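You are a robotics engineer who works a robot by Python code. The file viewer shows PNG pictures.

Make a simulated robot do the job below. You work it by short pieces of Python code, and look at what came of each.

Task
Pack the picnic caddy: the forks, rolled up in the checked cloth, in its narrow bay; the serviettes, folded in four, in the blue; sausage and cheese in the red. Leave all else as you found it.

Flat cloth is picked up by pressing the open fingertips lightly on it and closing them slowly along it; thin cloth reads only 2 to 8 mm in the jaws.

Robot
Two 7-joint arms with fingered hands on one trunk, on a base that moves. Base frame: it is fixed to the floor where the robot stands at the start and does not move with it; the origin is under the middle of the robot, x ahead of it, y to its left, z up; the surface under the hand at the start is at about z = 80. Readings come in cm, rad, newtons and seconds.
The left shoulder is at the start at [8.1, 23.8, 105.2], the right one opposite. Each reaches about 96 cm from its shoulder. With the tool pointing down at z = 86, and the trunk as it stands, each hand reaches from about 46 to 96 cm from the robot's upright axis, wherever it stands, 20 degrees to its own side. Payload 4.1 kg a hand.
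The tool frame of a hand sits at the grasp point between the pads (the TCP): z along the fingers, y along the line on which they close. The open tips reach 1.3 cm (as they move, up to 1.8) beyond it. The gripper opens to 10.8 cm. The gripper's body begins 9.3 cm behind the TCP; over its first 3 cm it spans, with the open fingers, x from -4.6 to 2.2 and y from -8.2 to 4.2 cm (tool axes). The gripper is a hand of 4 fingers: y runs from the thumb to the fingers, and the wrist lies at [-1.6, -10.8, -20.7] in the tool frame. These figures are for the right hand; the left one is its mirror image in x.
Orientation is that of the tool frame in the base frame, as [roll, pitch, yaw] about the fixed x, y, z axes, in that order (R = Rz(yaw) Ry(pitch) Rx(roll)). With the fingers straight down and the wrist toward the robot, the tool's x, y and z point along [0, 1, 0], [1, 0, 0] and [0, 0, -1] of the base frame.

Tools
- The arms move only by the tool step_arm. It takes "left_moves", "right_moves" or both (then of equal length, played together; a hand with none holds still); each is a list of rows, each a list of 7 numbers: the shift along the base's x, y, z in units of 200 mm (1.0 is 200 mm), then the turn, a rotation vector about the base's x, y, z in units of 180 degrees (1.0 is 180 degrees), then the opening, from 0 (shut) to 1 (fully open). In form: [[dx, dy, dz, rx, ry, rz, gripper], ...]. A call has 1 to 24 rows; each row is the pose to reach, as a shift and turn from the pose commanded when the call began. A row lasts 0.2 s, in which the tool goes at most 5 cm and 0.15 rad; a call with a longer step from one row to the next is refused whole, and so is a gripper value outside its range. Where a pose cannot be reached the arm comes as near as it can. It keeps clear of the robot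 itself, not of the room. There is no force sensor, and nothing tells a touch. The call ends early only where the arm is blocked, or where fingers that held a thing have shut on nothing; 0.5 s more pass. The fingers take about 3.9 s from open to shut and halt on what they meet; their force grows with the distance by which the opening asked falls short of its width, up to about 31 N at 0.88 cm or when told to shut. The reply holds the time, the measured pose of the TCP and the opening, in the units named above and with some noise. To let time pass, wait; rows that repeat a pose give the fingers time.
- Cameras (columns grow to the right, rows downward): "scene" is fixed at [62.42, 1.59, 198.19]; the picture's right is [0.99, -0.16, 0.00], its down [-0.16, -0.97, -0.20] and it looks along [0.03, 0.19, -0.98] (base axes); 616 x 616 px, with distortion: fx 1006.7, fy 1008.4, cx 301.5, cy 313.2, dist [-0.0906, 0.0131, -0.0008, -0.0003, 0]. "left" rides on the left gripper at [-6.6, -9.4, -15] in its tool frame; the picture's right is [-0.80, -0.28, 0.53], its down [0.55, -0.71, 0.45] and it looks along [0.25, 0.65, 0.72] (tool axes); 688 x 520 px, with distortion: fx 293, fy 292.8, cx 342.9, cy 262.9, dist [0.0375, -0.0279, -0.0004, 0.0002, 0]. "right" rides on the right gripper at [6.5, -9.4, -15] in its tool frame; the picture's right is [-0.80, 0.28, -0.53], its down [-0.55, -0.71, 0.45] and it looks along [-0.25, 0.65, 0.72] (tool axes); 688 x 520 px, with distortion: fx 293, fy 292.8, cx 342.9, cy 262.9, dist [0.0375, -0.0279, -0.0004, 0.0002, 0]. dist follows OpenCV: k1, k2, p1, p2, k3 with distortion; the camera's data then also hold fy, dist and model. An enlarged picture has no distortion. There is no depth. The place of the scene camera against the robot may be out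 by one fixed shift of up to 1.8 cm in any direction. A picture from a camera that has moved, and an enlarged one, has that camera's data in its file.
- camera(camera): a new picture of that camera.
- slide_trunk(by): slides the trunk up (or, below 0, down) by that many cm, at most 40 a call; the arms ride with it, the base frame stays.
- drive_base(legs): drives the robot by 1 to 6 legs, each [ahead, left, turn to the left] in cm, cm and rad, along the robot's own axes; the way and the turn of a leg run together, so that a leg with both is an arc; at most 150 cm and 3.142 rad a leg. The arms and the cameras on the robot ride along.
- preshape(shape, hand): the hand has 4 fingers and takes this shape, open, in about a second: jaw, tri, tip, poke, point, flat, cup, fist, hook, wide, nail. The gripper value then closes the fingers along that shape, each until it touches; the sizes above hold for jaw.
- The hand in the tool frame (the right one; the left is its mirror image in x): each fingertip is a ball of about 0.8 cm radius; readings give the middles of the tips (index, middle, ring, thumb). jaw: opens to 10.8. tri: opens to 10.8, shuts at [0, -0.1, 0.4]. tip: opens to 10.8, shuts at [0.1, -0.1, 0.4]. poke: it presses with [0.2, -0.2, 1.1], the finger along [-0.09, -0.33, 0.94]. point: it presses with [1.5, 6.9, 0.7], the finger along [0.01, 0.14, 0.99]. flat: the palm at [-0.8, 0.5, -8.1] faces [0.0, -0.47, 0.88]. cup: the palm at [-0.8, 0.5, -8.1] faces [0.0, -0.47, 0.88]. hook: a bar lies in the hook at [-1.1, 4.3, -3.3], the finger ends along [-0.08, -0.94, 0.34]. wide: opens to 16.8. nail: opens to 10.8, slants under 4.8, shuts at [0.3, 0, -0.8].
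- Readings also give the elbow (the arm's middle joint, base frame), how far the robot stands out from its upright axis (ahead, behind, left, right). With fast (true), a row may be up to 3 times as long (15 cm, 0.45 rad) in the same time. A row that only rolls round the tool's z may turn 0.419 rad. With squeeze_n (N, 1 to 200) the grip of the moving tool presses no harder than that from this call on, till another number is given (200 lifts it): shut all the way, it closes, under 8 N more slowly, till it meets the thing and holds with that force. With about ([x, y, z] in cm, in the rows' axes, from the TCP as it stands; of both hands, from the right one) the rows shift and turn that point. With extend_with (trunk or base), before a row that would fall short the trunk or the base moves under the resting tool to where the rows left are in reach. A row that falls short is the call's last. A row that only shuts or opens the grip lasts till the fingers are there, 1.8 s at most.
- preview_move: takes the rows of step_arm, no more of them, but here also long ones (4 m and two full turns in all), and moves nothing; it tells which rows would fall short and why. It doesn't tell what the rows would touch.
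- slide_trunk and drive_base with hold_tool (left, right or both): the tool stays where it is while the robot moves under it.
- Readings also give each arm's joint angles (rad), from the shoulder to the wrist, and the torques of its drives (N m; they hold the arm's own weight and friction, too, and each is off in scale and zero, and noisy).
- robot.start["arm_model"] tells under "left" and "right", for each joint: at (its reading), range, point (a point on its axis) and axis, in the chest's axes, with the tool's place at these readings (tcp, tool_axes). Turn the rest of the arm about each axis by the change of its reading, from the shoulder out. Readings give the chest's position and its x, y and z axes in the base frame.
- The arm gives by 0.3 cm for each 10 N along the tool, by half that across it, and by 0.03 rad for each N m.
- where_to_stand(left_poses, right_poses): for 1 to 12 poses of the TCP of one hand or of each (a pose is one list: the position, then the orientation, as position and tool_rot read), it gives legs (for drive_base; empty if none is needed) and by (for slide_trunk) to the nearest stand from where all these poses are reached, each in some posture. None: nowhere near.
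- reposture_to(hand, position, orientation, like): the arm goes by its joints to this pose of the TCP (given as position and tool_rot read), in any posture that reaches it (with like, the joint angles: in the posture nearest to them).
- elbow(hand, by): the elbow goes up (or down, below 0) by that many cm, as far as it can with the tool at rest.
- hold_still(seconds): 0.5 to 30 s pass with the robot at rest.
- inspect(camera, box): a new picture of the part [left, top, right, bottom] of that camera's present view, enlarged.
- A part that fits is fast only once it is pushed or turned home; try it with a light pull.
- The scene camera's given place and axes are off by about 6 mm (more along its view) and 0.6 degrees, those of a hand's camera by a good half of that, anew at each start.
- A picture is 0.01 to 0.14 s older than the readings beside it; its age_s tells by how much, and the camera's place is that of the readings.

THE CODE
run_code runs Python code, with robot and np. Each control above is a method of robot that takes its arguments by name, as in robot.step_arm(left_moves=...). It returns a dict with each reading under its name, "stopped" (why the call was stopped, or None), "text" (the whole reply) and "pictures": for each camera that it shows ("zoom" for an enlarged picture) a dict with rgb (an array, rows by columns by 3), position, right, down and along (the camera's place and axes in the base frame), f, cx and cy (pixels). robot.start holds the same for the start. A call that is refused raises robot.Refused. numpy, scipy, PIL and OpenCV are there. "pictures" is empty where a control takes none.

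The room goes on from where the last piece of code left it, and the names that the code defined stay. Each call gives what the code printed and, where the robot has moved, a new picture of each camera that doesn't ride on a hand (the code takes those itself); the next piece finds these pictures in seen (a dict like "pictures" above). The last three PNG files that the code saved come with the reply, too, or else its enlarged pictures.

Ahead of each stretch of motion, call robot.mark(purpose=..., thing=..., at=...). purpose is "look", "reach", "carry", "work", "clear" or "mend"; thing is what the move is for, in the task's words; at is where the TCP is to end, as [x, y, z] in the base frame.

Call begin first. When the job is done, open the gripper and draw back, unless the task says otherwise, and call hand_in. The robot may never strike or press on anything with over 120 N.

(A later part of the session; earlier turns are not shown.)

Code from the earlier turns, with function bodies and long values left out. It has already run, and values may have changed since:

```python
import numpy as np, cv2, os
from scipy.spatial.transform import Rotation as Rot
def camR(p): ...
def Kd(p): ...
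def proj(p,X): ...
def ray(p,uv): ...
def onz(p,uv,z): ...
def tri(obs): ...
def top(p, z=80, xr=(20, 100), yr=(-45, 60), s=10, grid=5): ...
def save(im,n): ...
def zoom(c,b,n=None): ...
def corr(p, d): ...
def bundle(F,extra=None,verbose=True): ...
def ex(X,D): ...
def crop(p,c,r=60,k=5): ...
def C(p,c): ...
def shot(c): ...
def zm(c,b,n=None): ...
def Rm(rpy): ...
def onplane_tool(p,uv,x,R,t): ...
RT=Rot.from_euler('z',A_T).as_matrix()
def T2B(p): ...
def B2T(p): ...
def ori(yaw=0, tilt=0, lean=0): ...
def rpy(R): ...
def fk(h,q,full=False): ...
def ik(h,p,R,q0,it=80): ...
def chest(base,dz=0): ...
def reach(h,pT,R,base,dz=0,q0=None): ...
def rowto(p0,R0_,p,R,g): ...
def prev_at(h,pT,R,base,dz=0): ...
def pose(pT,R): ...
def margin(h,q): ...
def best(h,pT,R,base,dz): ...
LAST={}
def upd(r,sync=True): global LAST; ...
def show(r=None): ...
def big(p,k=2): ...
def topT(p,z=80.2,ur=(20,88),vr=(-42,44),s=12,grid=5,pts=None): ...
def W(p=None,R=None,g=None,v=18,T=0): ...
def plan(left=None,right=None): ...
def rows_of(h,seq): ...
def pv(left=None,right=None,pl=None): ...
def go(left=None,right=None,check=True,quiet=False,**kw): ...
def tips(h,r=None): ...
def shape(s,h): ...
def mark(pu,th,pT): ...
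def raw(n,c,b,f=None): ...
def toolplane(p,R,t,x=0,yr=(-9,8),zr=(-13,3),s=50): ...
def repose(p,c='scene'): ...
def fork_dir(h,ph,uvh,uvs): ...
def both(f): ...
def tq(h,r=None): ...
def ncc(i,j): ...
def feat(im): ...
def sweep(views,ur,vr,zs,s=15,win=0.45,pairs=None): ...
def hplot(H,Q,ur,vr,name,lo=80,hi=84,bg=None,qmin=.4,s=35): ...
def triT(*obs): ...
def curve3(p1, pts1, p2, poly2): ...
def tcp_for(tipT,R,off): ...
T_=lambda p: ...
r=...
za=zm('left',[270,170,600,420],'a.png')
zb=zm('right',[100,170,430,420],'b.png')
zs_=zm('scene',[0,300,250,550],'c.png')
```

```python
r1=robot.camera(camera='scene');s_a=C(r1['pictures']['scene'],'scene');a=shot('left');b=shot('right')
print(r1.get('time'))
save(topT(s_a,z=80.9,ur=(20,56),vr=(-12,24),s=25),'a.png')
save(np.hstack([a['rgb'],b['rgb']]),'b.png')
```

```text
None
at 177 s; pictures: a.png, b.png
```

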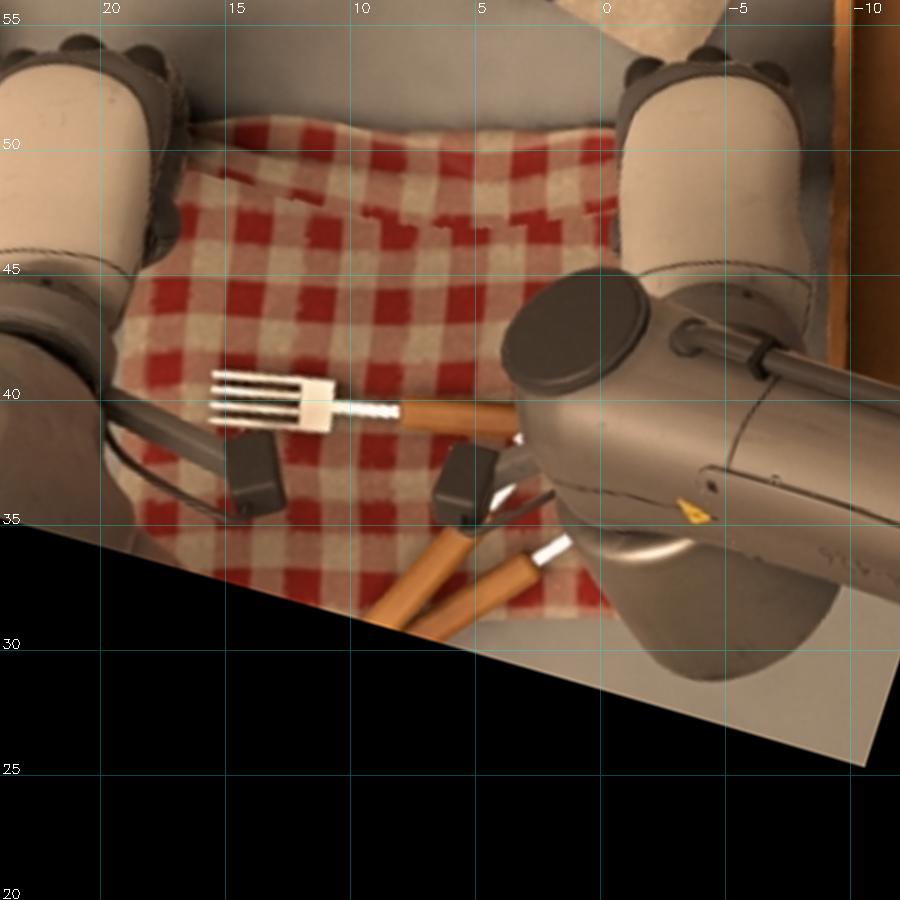

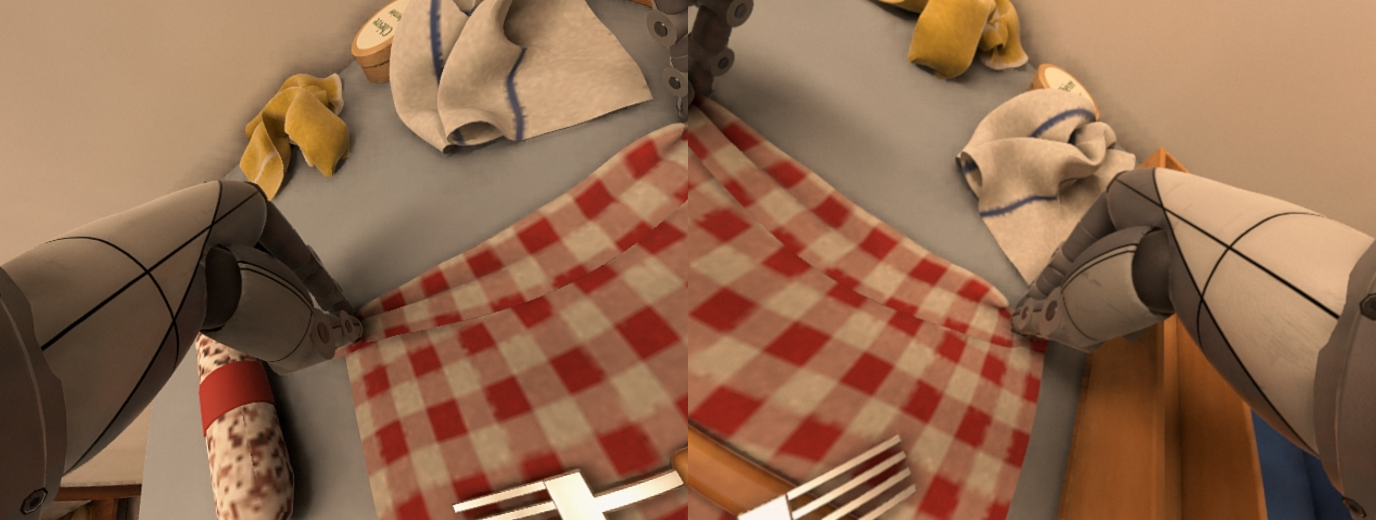

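```python
mark('mend','forks',[33,14,88])
r=go(left=[W(g=1.8,T=.7)],right=[W(g=1.8,T=.7)],quiet=True)
r=go(left=[W([50,17.2,85],g=2.2,v=10),W([35,16,88],ori(-20,-5),2.6,v=22)],right=[W([49.5,-3.9,85],g=2.2,v=10),W([38,-8,89],ori(10,-5),2.6,v=22)])
a=shot('left');b=shot('right');a2=shot('left')
save(np.hstack([topT(a,z=81.0,ur=(18,56),vr=(-12,24),s=18),topT(b,z=81.0,ur=(18,56),vr=(-12,24),s=18)]),'a.png');save(big(a),'b.png')
print(np.abs(cv2.GaussianBlur(a['rgb'].astype(float)-a2['rgb'],(0,0),1.5)).max())
```

```text
left N 7 t 181.2 T [35.02 16.07 88.06] err [0.02 0.07 0.06] rerr [-0.1 -0.1  0.1] gap 2.75 q [ 0.41  0.67 -0.82  2.51  0.39 -1.75  0.9 ]
right N 7 t 181.2 T [38.02 -7.99 89.01] err [0.02 0.01 0.01] rerr [-0.1 -0.2 -0.1] gap 2.64 q [ 1.81  0.82 -2.02  2.22 -2.33  0.98 -1.2 ]
34.80553719731939
at 181 s; pictures: scene, a.png, b.png
```

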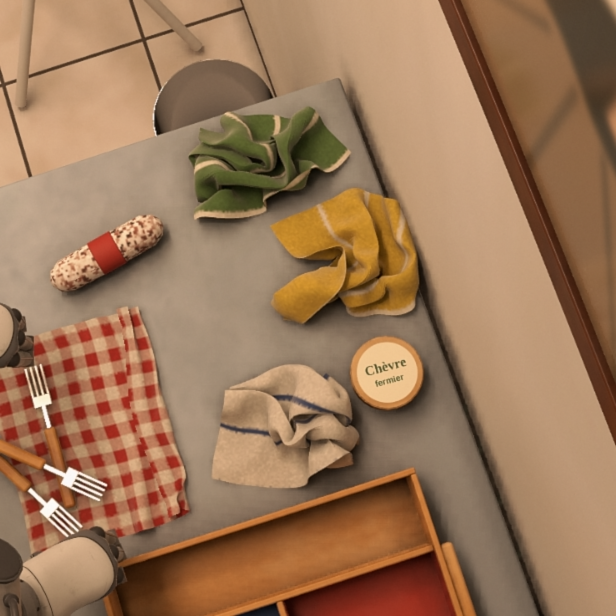

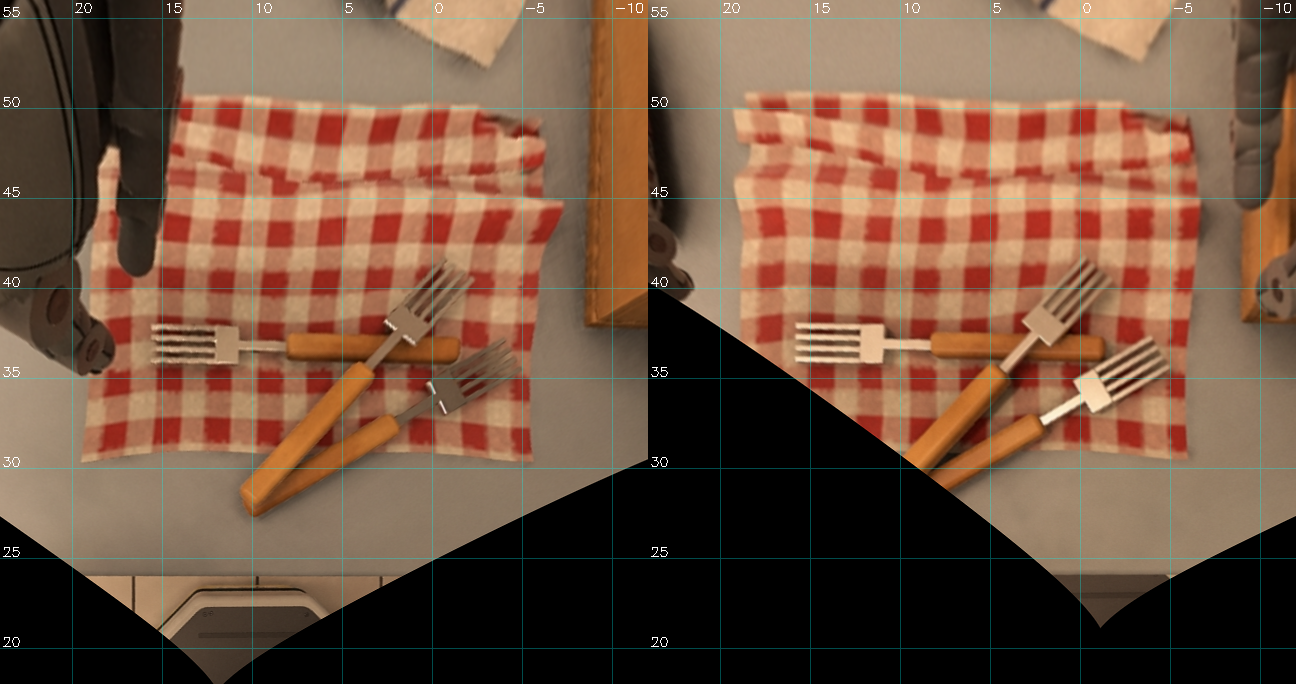

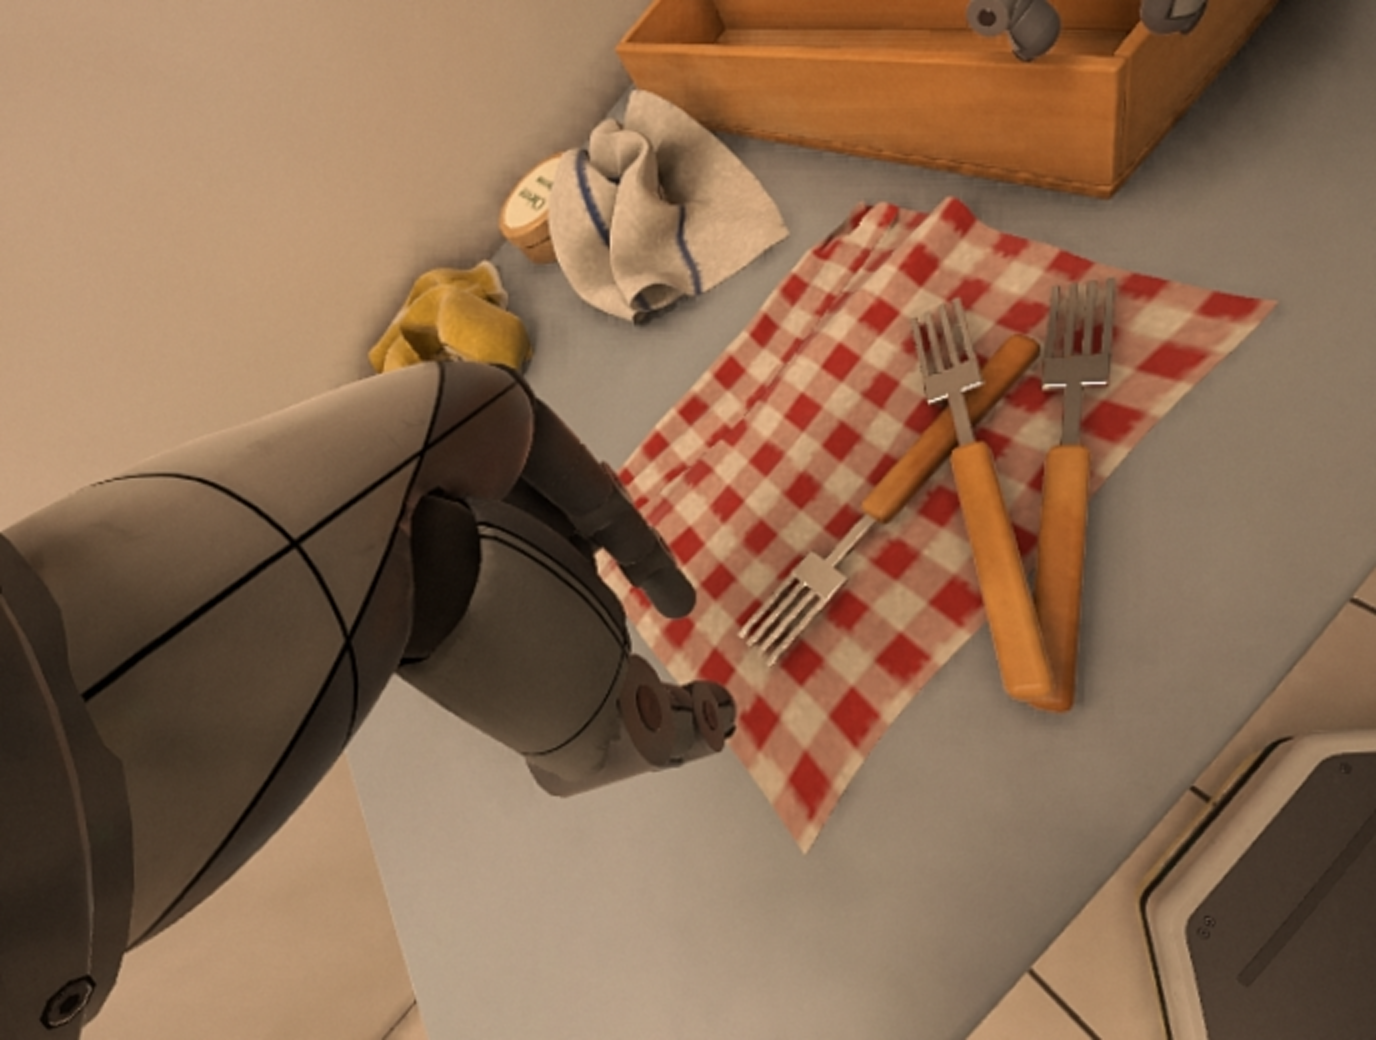

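```python
mark('mend','forks',[33.5,5.6,85])
r=go(right=[W([34.5,1,88],ori(35,-3),2.3),W([33.5,5.6,85],ori(47,0),v=12)],left=[W([36,20,88],ori(-25,-5)),W()])
za=zm('left',[430,100,688,400]);zb=zm('right',[130,180,500,500],'b.png')
save(np.hstack([topT(za,z=81.7,ur=(24,46),vr=(-8,18),s=26,grid=1),topT(zb,z=81.7,ur=(24,46),vr=(-8,18),s=26,grid=1)]),'a.png')
```

```text
left N 8 t 183.4 T [35.95 20.05 88.02] err [-0.05  0.05  0.02] rerr [-0.3  0.   0.2] gap 2.75 q [ 0.36  0.79 -0.71  2.5   0.52 -1.6   0.77]
right N 8 t 183.4 T [33.43  5.7  85.03] err [-0.07  0.1   0.03] rerr [ 0.1 -0.1  0. ] gap 2.38 q [ 1.76  0.53 -1.96  2.16 -2.6   0.82 -1.4 ]
at 183 s; pictures: scene, b.png, a.png
```

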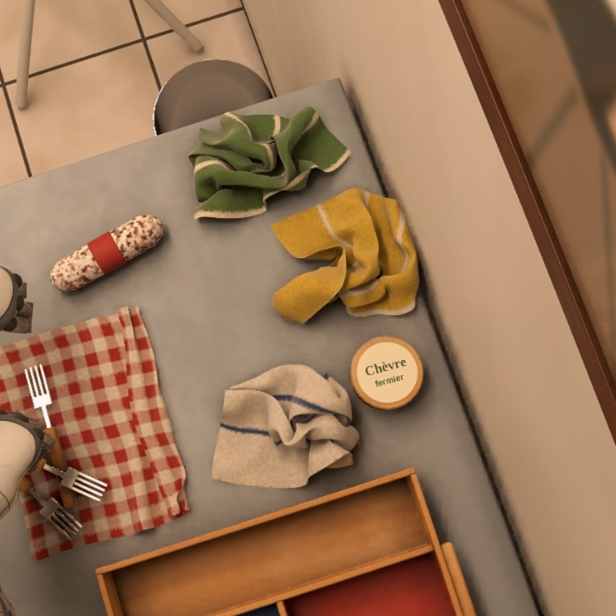

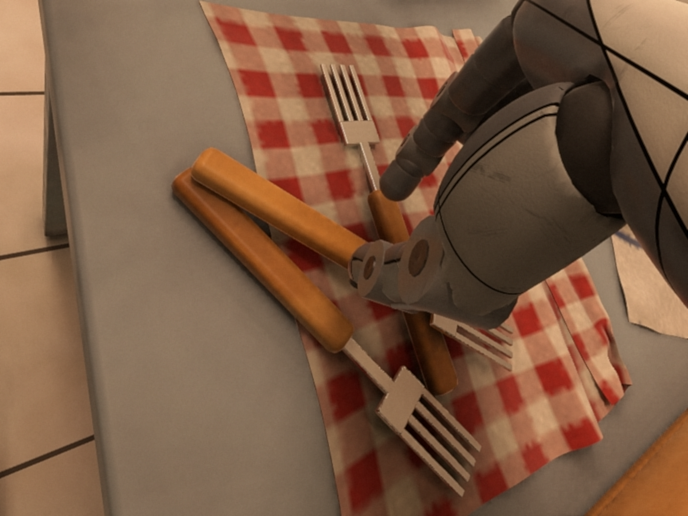

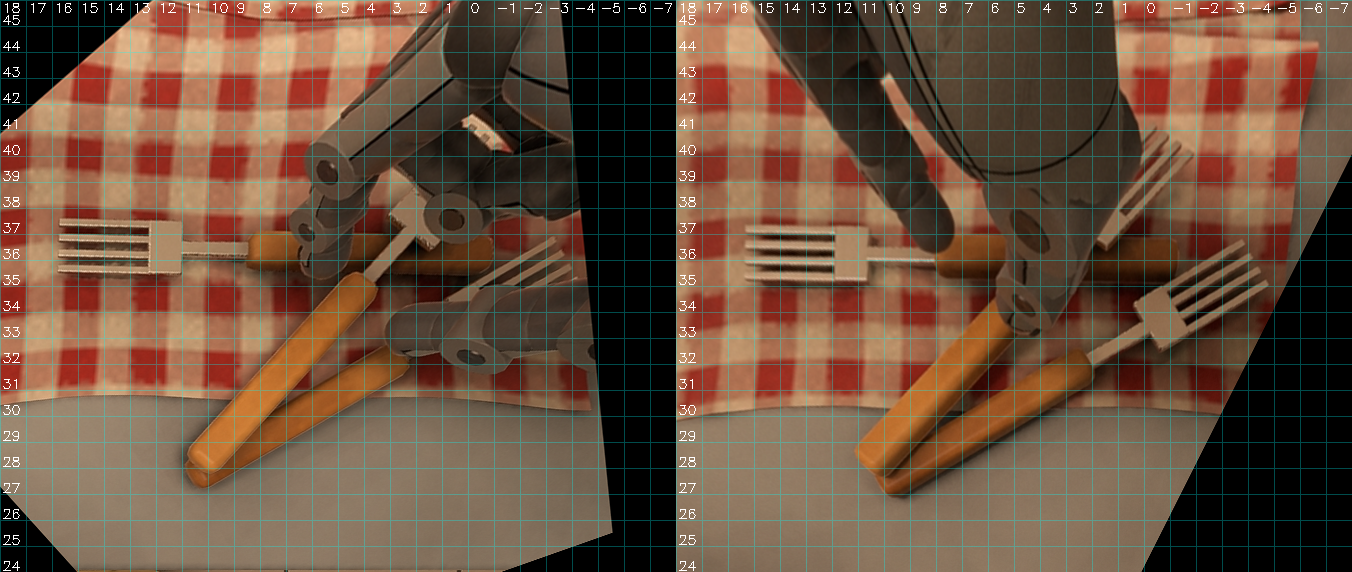

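```python
r=go(right=[W([33.3,5.65,83.3],ori(45.4,-3),2.2,v=5),W([33.3,5.65,82.33],v=2.5)])
r=go(right=[W(g=0,T=1.0)],squeeze_n=12);print(r['right_fingertips'])
mark('mend','forks',[42.2,8.4,81.7])
r=go(right=[W([33.8,5.8,84.5],v=5),W([41,8,84.5],ori(4,-3),v=12),W([42.2,8.4,82.6],ori(0,-3),v=5)],left=[W(),W([38,25,88],ori(-25,-5)),W()])
zb=zm('right',[130,150,500,430],'b.png');zs_=zm('scene',[0,300,260,560])
save(np.vstack([topT(zs_,z=81.5,ur=(30,52),vr=(-9,21),s=25,grid=1),topT(zb,z=82.1,ur=(30,52),vr=(-9,21),s=25,grid=1)]),'a.png')
```

```text
right N 5 t 184.7 T [33.27  5.71 82.35] err [-0.03  0.06  0.02] rerr [-0.   0.   0.1] gap 2.38 q [ 1.73  0.47 -1.98  2.1  -2.56  0.81 -1.41]
right N 6 t 187.1 T [33.27  5.72 82.38] err [-0.03  0.07  0.05] rerr [-0.   0.   0.1] gap 1.18 q [ 1.73  0.47 -1.98  2.1  -2.56  0.81 -1.41]
[[0.11, 0.9, 0.34], [-0.9, -0.29, -6.35], [-2.78, -0.54, -7.14], [0.03, -0.73, 0.13]]
left N 13 t 190.2 T [37.99 25.07 88.03] err [-0.01  0.07  0.03] rerr [-0.3 -0.1  0.2] gap 2.75 q [ 0.31  0.9  -0.59  2.45  0.64 -1.48  0.68]
right N 13 t 190.2 T [42.16  8.46 82.63] err [-0.04  0.06  0.03] rerr [ 0.   0.  -0.1] gap 0.89 q [ 1.69  0.34 -1.87  1.76 -2.2   1.15 -1.09]
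at 190 s; pictures: scene, b.png, a.png
```

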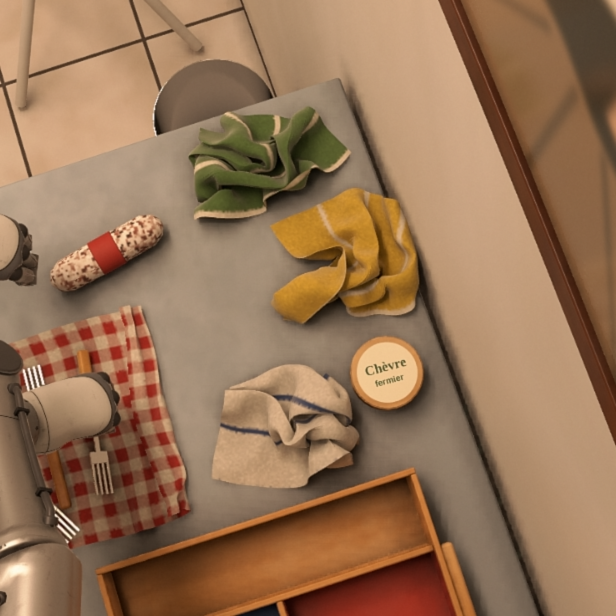

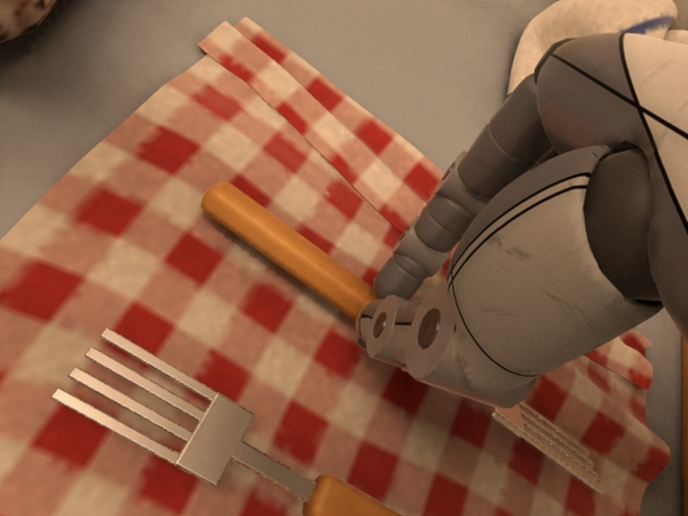

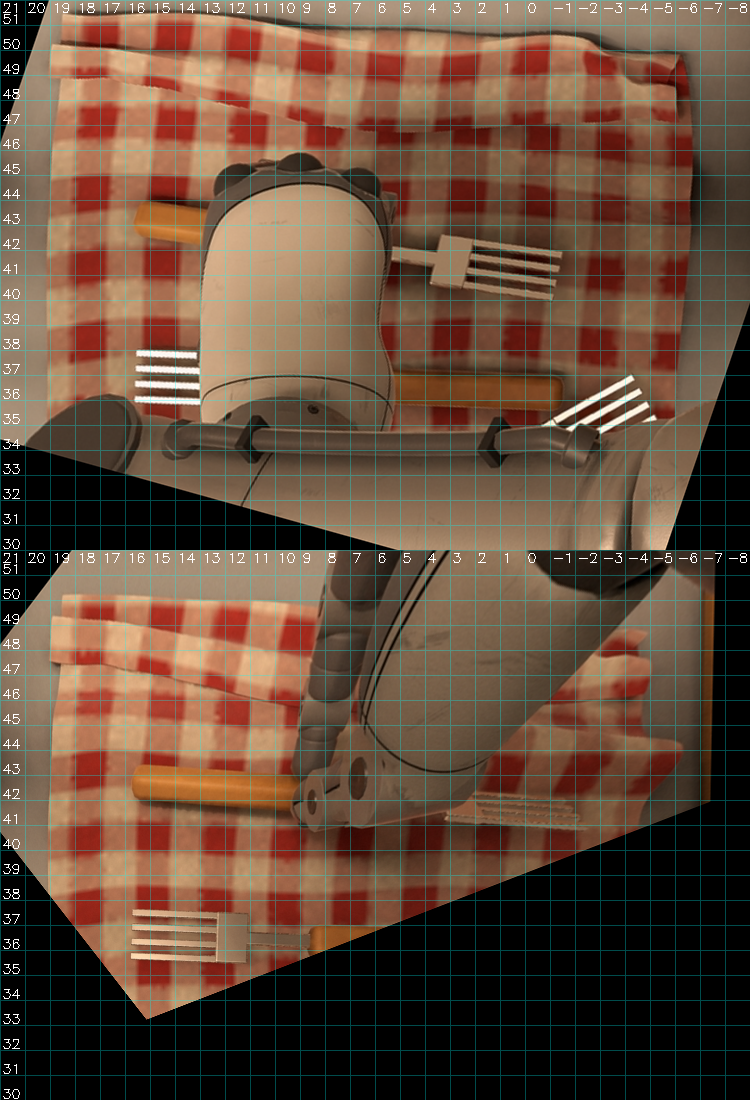

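```python
r=go(right=[W([42.2,7.8,82.15],ori(6.5,-3),v=2)],quiet=True)
r=go(right=[W(g=2.3,T=.8)],quiet=True)
Rr_=ori(5,-12);offR=[0.05,1.9,0.37];T_=lambda p:tcp_for(p,Rr_,offR)
r=go(right=[W([41.5,7.6,84],v=6),W(T_([35.2,6.3,83]),Rr_,v=10),W(T_([34.7,6.3,81.2]),v=4)])
zb=zm('right',[130,150,500,430],'b.png');za=zm('left',[430,100,688,400])
save(np.hstack([topT(za,z=81.0,ur=(26,48),vr=(-8,18),s=26,grid=1),topT(zb,z=81.0,ur=(26,48),vr=(-8,18),s=26,grid=1)]),'a.png')
```

```text
right N 10 t 196.0 T [32.9   6.17 81.95] err [-0.03  0.08 -0.01] rerr [ 0.1 -0.2  0. ] gap 2.39 q [ 1.67  0.38 -1.87  1.96 -2.17  1.15 -1.07]
at 196 s; pictures: scene, b.png, a.png
```

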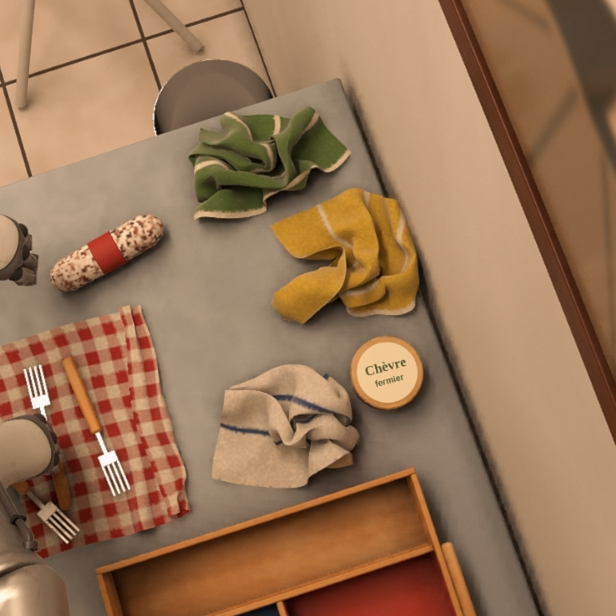

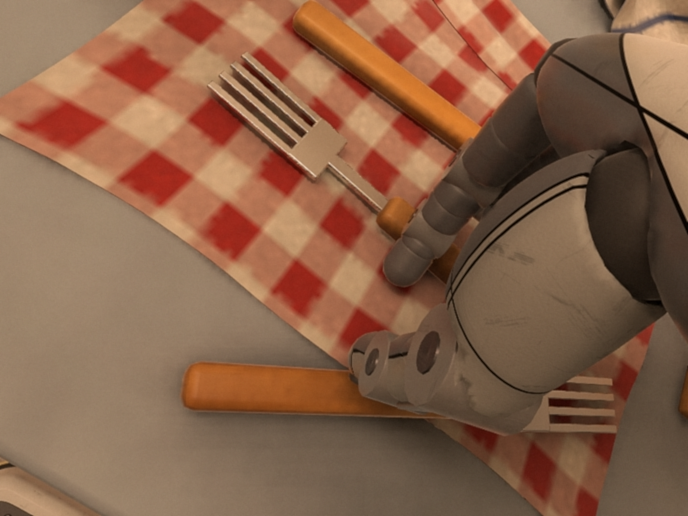

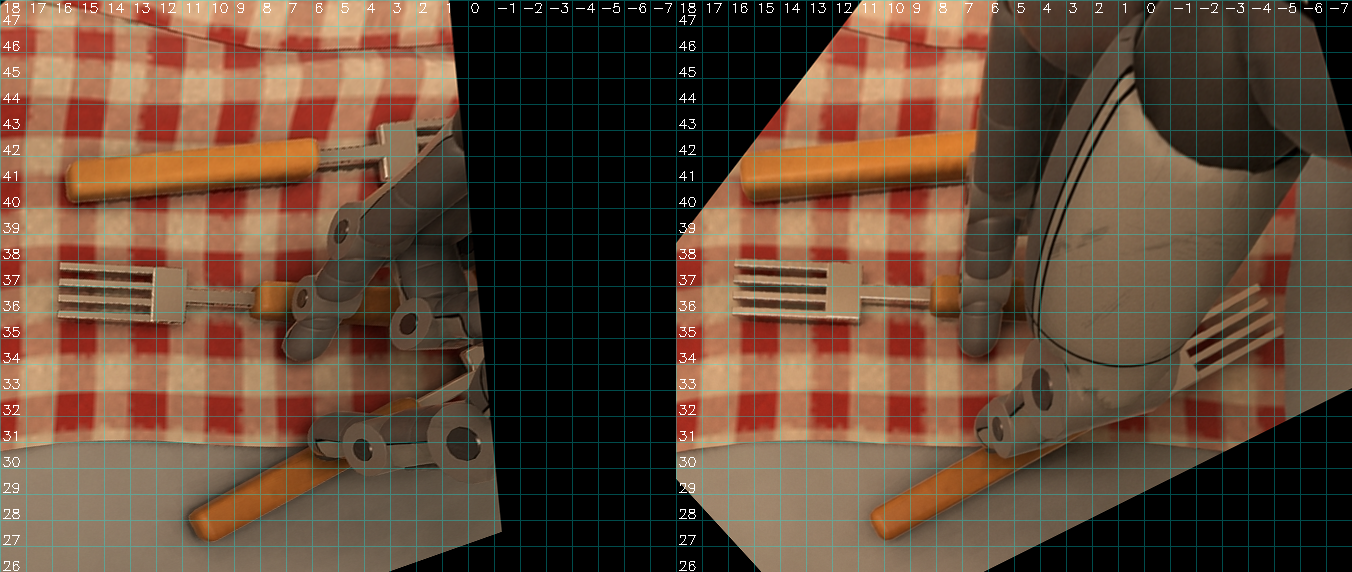

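```python
r=go(right=[W(T_([36.0,7.0,81.2]),v=2.5),W(T_([38.85,7.4,81.2]),v=2.5)])
mark('mend','forks',[31.4,3.9,83.5])
r=go(right=[W(T_([38.2,7.0,83.0]),v=5),W([31.3,3.9,83.6],ori(30,0),2.3,v=9)])
zb=zm('right',[130,100,500,430],'b.png');za=zm('left',[430,100,688,400])
save(np.hstack([topT(za,z=81.0,ur=(26,48),vr=(-8,18),s=26,grid=1),topT(zb,z=81.0,ur=(26,48),vr=(-8,18),s=26,grid=1)]),'a.png')
```

```text
right N 10 t 198.3 T [37.03  7.28 82.03] err [-0.05  0.09  0.07] rerr [ 0.1 -0.1  0.1] gap 2.39 q [ 1.68  0.38 -1.88  1.83 -2.1   1.06 -1.19]
right N 8 t 200.5 T [31.29  3.95 83.67] err [-0.01  0.05  0.07] rerr [ 0.  -0.  -0.2] gap 2.39 q [ 1.7   0.45 -1.94  2.24 -2.59  1.15 -1.11]
at 200 s; pictures: scene, b.png, a.png
```

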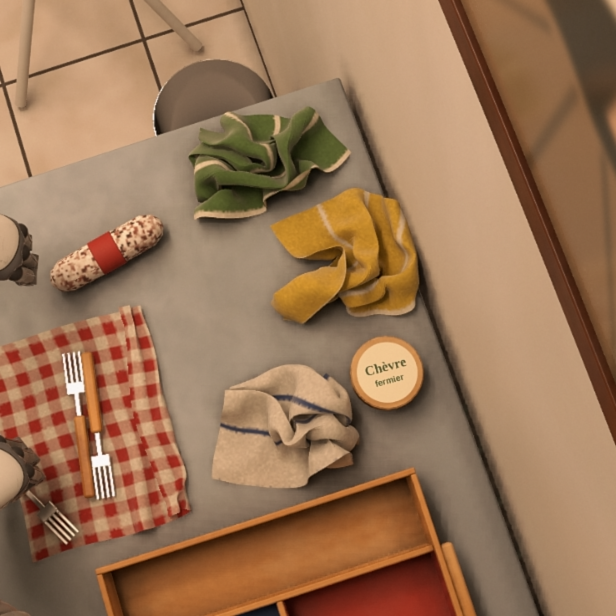

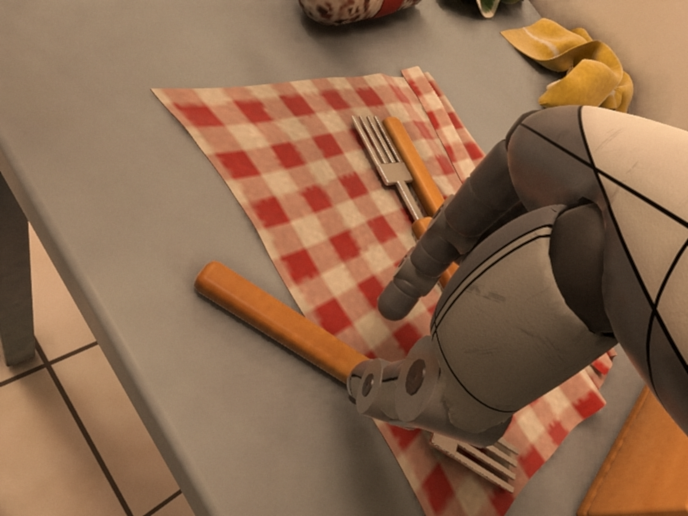

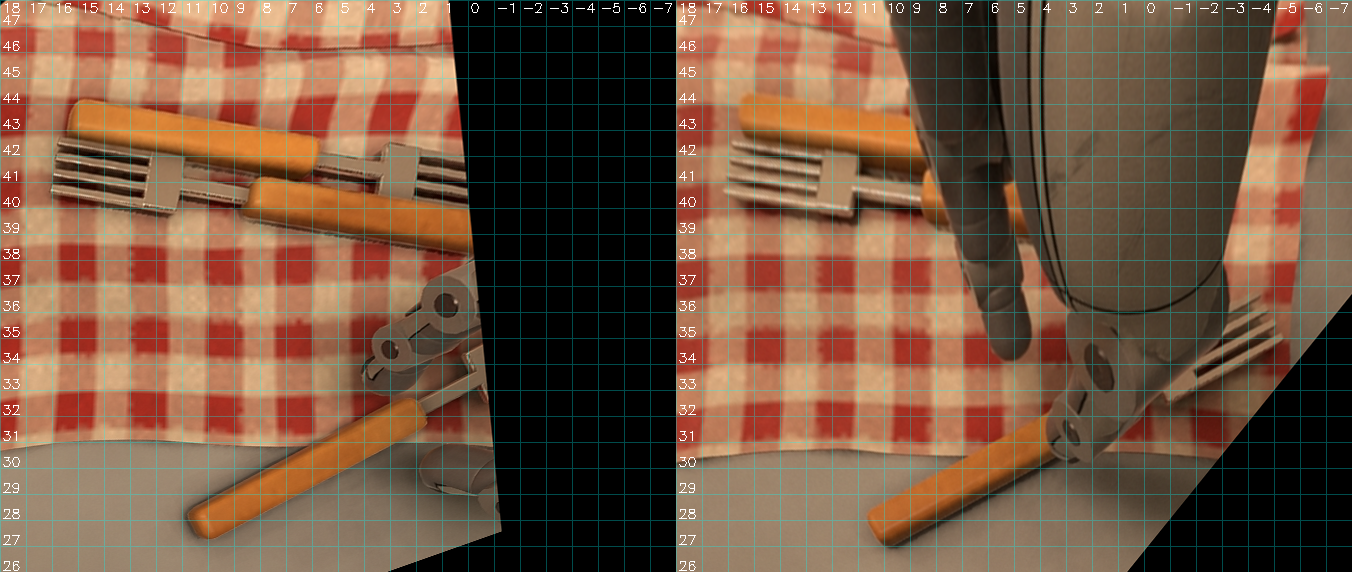

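```python
r=go(right=[W([31.25,3.9,81.35],ori(28.2,0),v=3)],quiet=True)
r=go(right=[W(g=0,T=1.0)],squeeze_n=12);print(r['right_fingertips'])
mark('mend','forks',[38.4,7.9,82.6])
r=go(right=[W([31.6,4.2,82.6],v=4),W([35.3,7.9,82.3],ori(9,0),v=7),W([35.8,7.9,81.65],v=3),W([37.1,7.9,81.65],v=1.5)])
zb=zm('right',[130,100,500,430],'b.png');za=zm('left',[430,100,688,400]);zs_=zm('scene',[0,300,260,560])
save(np.hstack([topT(zs_,z=81.0,ur=(26,48),vr=(-8,18),s=26,grid=1),topT(za,z=81.0,ur=(26,48),vr=(-8,18),s=26,grid=1)]),'a.png')
```

```text
right N 6 t 204.1 T [31.23  3.94 81.37] err [-0.02  0.04  0.02] rerr [ 0.2 -0.3 -0. ] gap 1.31 q [ 1.66  0.42 -1.97  2.21 -2.63  1.18 -1.07]
[[0.13, 1.07, 0.45], [-0.93, -0.25, -6.07], [-2.75, -0.53, -7.05], [-0.05, -1.36, 0.31]]
right N 13 t 207.2 T [37.04  7.95 81.7 ] err [-0.06  0.05  0.05] rerr [ 0.1 -0.2 -0.1] gap 1.33 q [ 1.64  0.34 -1.86  1.95 -2.4   1.25 -1.03]
at 207 s; pictures: scene, b.png, a.png
```

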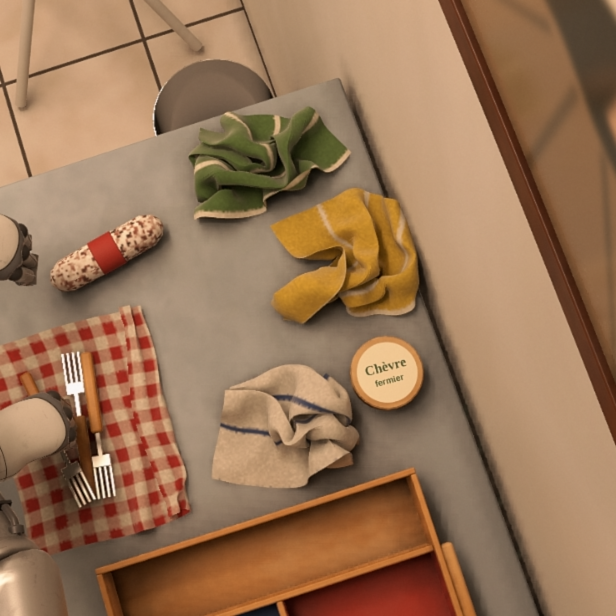

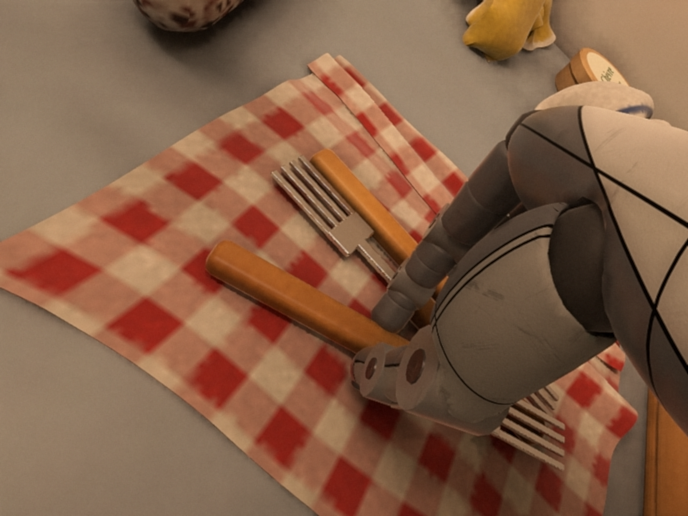

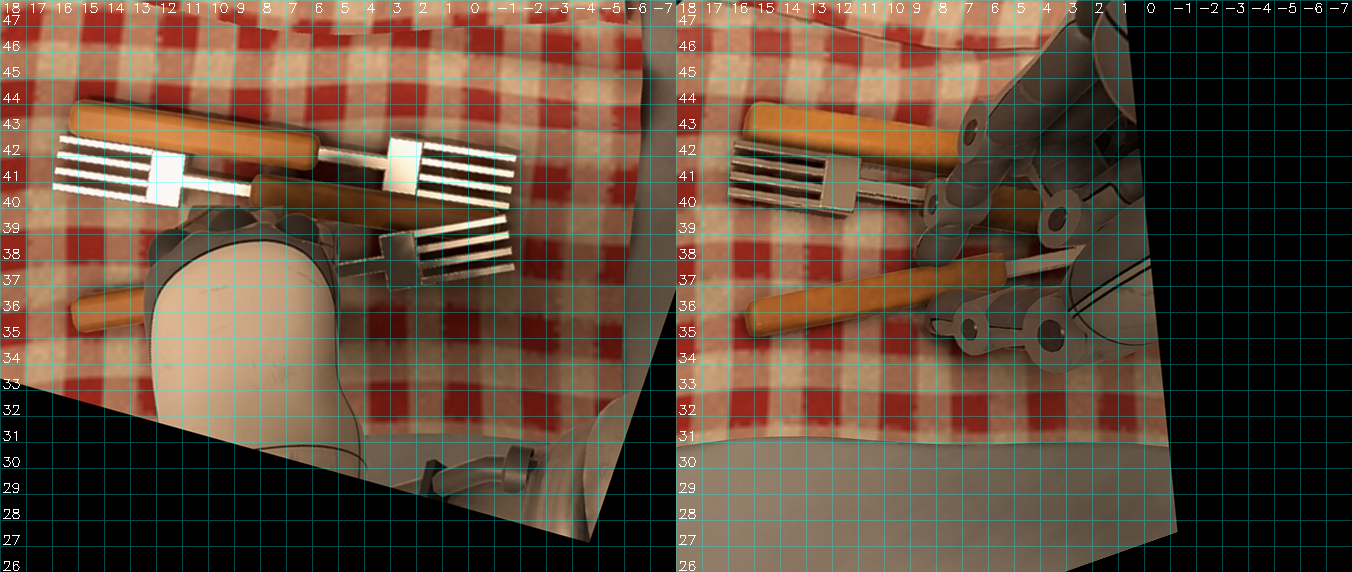

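```python
r=go(right=[W([36.7,8.2,81.75],ori(-2,0),v=2),W([37.4,8.6,81.6],ori(-10,0),v=2)],quiet=True)
r=go(right=[W([37.05,8.65,81.6],g=2.0,T=.8)],quiet=True)
Rr_=ori(-5,16);offT=[0,-2.05,0.27];T_=lambda p:tcp_for(p,Rr_,offT)
r=go(right=[W(T_([35.3,8.4,81.2]),Rr_,2.5,T=.8),W(T_([37.4,7.6,81.2]),v=2.5)])
print(tips('right')[[0,3]])
zb=zm('right',[130,100,500,430],'b.png');za=zm('left',[430,100,688,400]);zs_=zm('scene',[0,300,260,560])
save(np.hstack([topT(zs_,z=81.0,ur=(26,48),vr=(-8,18),s=26,grid=1),topT(za,z=81.0,ur=(26,48),vr=(-8,18),s=26,grid=1)]),'a.png')
```

```text
right N 10 t 213.0 T [39.26  7.57 82.03] err [-0.03  0.14  0.01] rerr [-0.  -0.2 -0.1] gap 2.64 q [ 1.64  0.17 -1.92  1.92 -2.49  1.61 -0.7 ]
[[41.17  7.51 82.13]
 [37.38  7.69 81.23]]
at 213 s; pictures: scene, b.png, a.png
```

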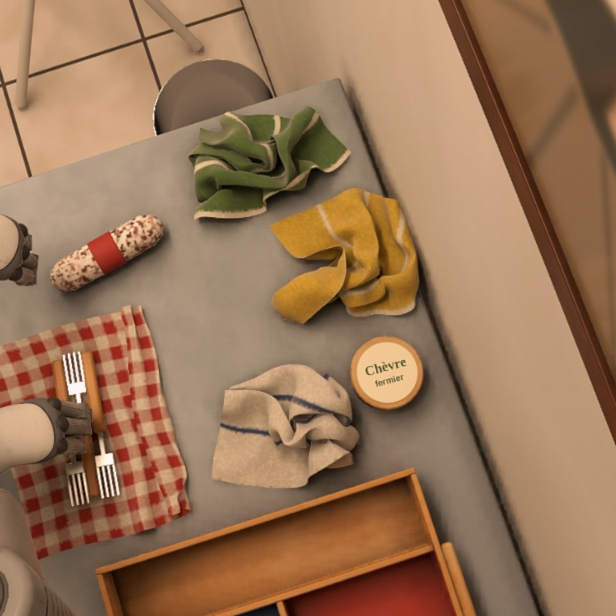

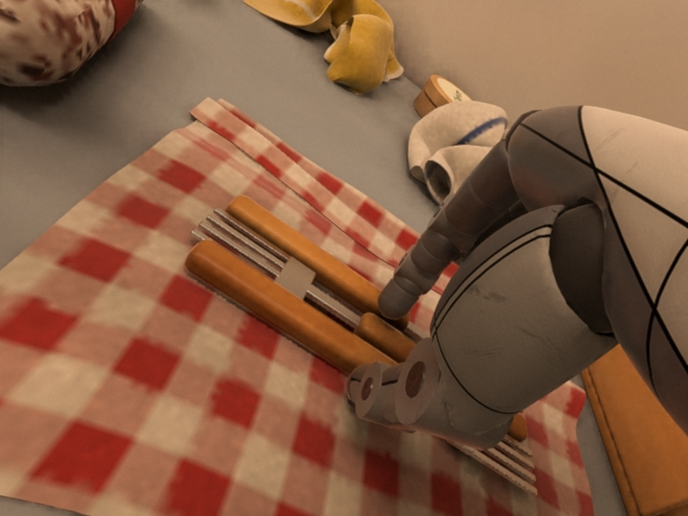

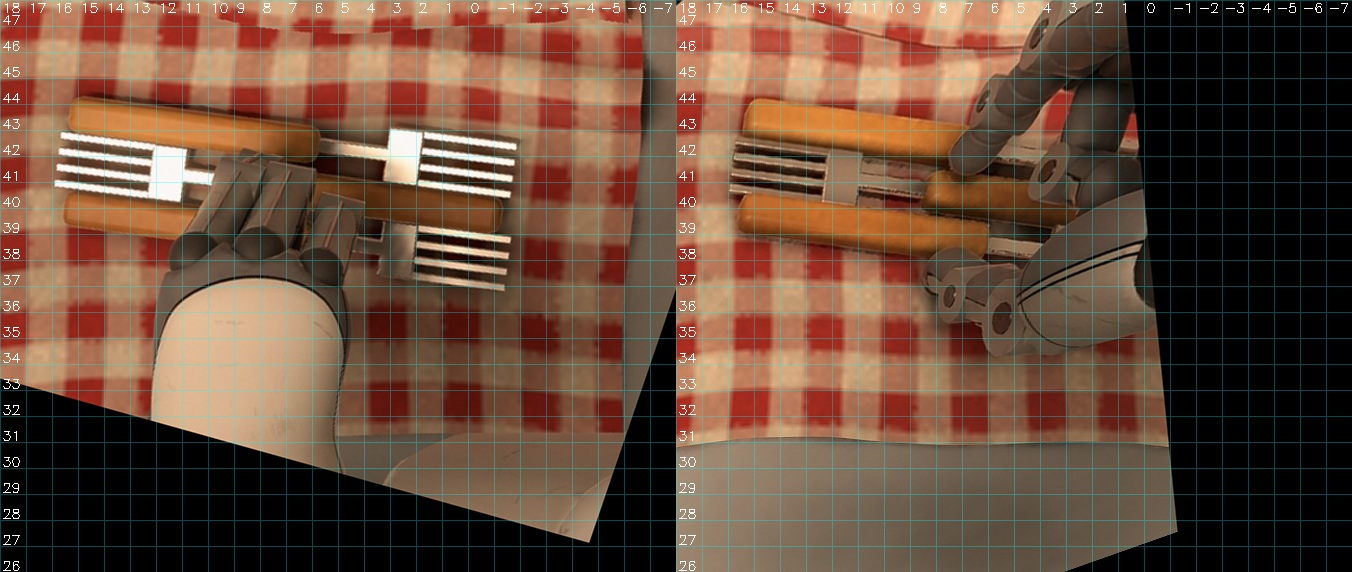

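```python
offT=LAST['right_fingertips'][3]
r=go(right=[W(T_([36.0,5.5,81.25]),v=5),W(T_([35.9,1.6,81.15]),v=5),W(T_([37.55,1.4,81.12]),v=2)],quiet=True)
mark('reach','checked cloth',[33.2,-3.2,84])
r=go(right=[W(T_([36.6,1.2,82.8]),v=5),W([33.3,-2.9,84.5],ori(40,0),3,v=9)],left=[W([35,21,87],ori(-35,-2)),W([33.3,17,84.5],ori(-40,0),3,v=9)])
za=zm('left',[270,130,688,445],'a.png');zb=zm('right',[10,130,430,445],'b.png');zs_=zm('scene',[0,300,260,560])
save(np.hstack([topT(zs_,z=80.9,ur=(27,53),vr=(-8,22),s=15,grid=1),topT(za,z=80.25,ur=(27,53),vr=(-8,22),s=15,grid=1),topT(zb,z=80.25,ur=(27,53),vr=(-8,22),s=15,grid=1)]),'c.png')
```

```text
left N 11 t 218.5 T [33.23 17.02 84.52] err [-0.07  0.02  0.02] rerr [-0.2  0.2  0.3] gap 3.04 q [ 0.25  0.79 -0.78  2.5   0.45 -1.37  0.53]
right N 11 t 218.5 T [33.2  -2.89 84.53] err [-0.1   0.01  0.03] rerr [ 0.1  0.1 -0.1] gap 3.08 q [ 1.8   0.64 -2.13  2.32 -2.79  0.87 -1.16]
at 218 s; pictures: scene, a.png, b.png, c.png
```

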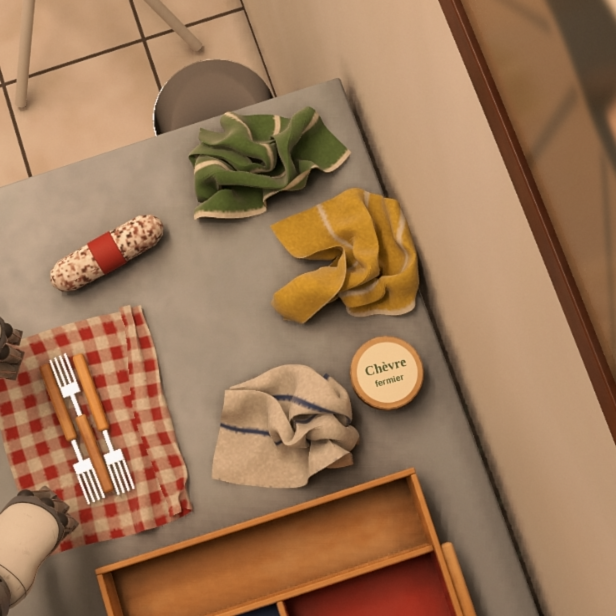

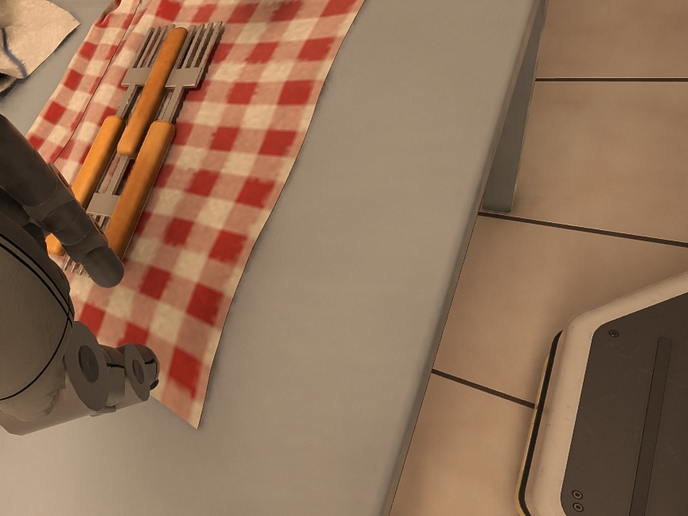

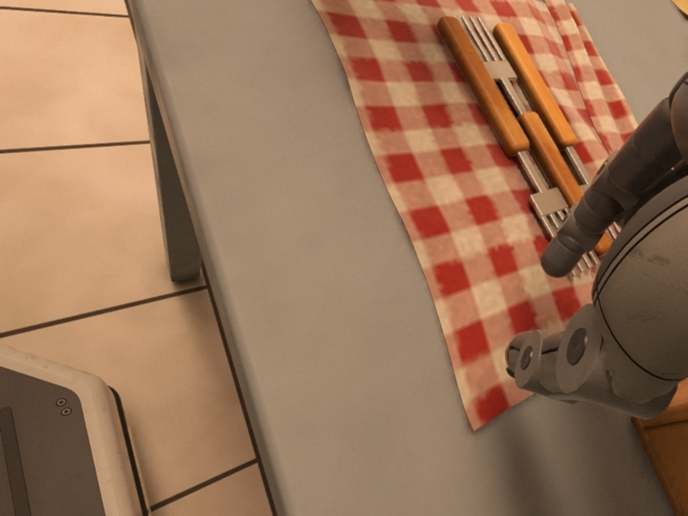

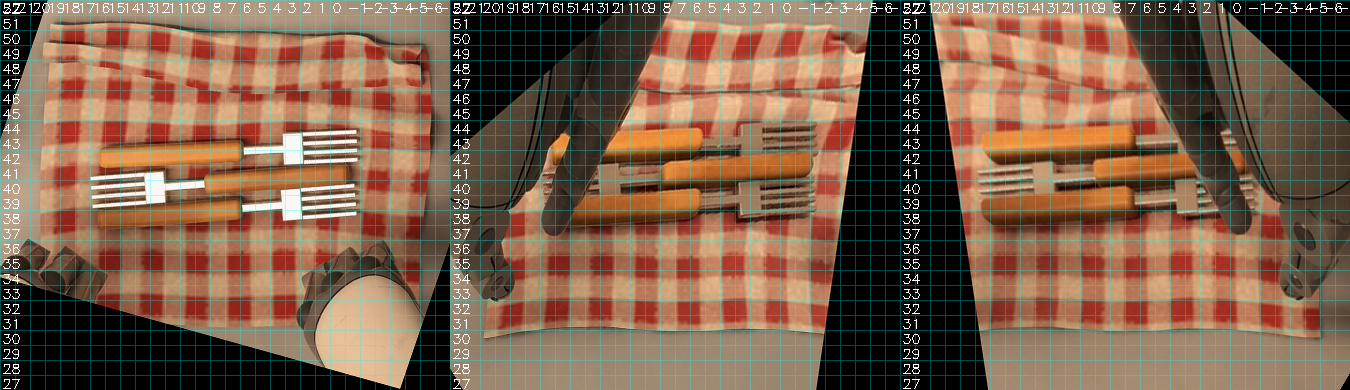

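```python
print(B2T(onz(za,(197,428),80.25)),B2T(onz(zb,(473,430),80.25)))
def oriL(yaw,fw=0,tilt=0):
    # fw: top of the hand leans away from the robot (about the table's cross axis)
    return RT@Rot.from_euler('y',fw,degrees=True).as_matrix()@RT.T@ori(yaw,tilt)
seqL=[W([31.6,16.7,83],ori(-82.5)),W([31.6,16.7,81.15],v=3)];seqR=[W([31.55,-2.1,83],ori(83.7)),W([31.55,-2.1,81.12],v=3)]
L2=[W([31.8,15.3,81.15]),W([34,15.4,85],oriL(-85,8)),W([38,15.5,86.2],oriL(-88,20)),W([42.6,15.5,83],oriL(-88,30))]
R2=[W([31.7,-.7,81.15]),W([34,-.8,85],oriL(85,8)),W([38,-.9,86.2],oriL(88,20)),W([42.6,-.9,83],oriL(88,30))]
print(pv(left=seqL+L2,right=seqR+R2))
```

```text
[30.48 19.75 80.25] [30.54 -5.98 80.25]
(True, 17, 'every row is in reach\nleft fingertips at the last pose, as now bent (base frame): [[39.6, 20.2, 82.6], [42.7, 23.4, 86.9], [44.5, 24.1, 86.9], [38.9, 24.7, 82.7]]\nright fingertips at the last pose, as now bent (base frame): [[41.6, 8.5, 82.6], [45.5, 6.4, 87.0], [47.5, 6.4, 86.9], [42.4, 4.0, 82.7]]')
at 218 s; pictures: scene
```

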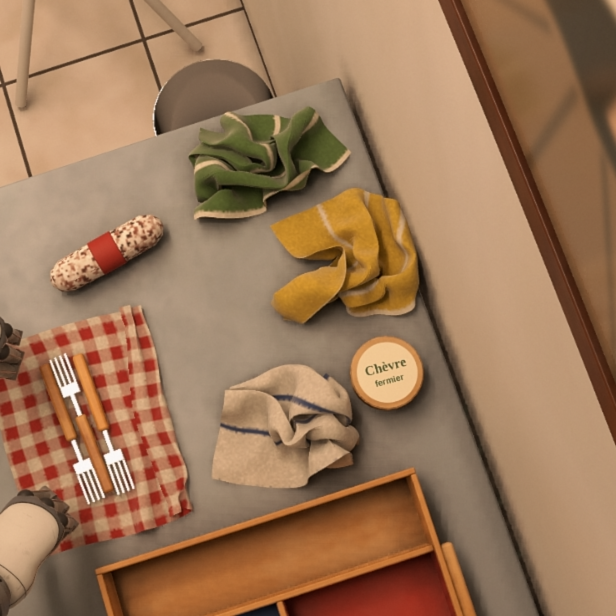

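```python
mark('reach','checked cloth',[31.6,16.7,81.15])
r=go(left=seqL,right=[W([31.55,-3.0,83],ori(83.7)),W([31.55,-3.0,81.1],v=3)])
r=go(left=[W([31.75,15.5,81.1],g=0.3,T=2.4),W(g=0,T=0.5)],right=[W([31.7,-1.8,81.07],g=0.3,T=2.4),W(g=0,T=0.5)],squeeze_n=200)
za=zm('left',[250,170,550,400],'a.png');zb=zm('right',[150,170,450,400],'b.png');zs_=zm('scene',[0,320,260,580],'c.png')
```

```text
left N 12 t 221.4 T [31.54 16.73 81.24] err [-0.06  0.03  0.09] rerr [-0.1 -0.   0.1] gap 3.06 q [ 0.43  0.98 -0.88  2.38  1.06 -1.05 -0.22]
right N 12 t 221.4 T [31.51 -2.94 81.29] err [-0.04  0.06  0.19] rerr [-0.  -0.2  0. ] gap 3.1 q [ 1.7   0.73 -2.15  2.1  -2.67  0.2  -2.08]
left N 16 t 225.9 T [31.72 15.52 81.17] err [-0.03  0.02  0.07] rerr [-0.1 -0.   0.1] gap 0.47 q [ 0.44  0.94 -0.9   2.37  1.03 -1.06 -0.2 ]
right N 16 t 225.9 T [31.67 -1.74 81.18] err [-0.03  0.06  0.11] rerr [-0.1 -0.1  0. ] gap 0.49 q [ 1.67  0.73 -2.12  2.05 -2.47  0.2  -2.29]
at 227 s; pictures: scene, a.png, b.png, c.png
```

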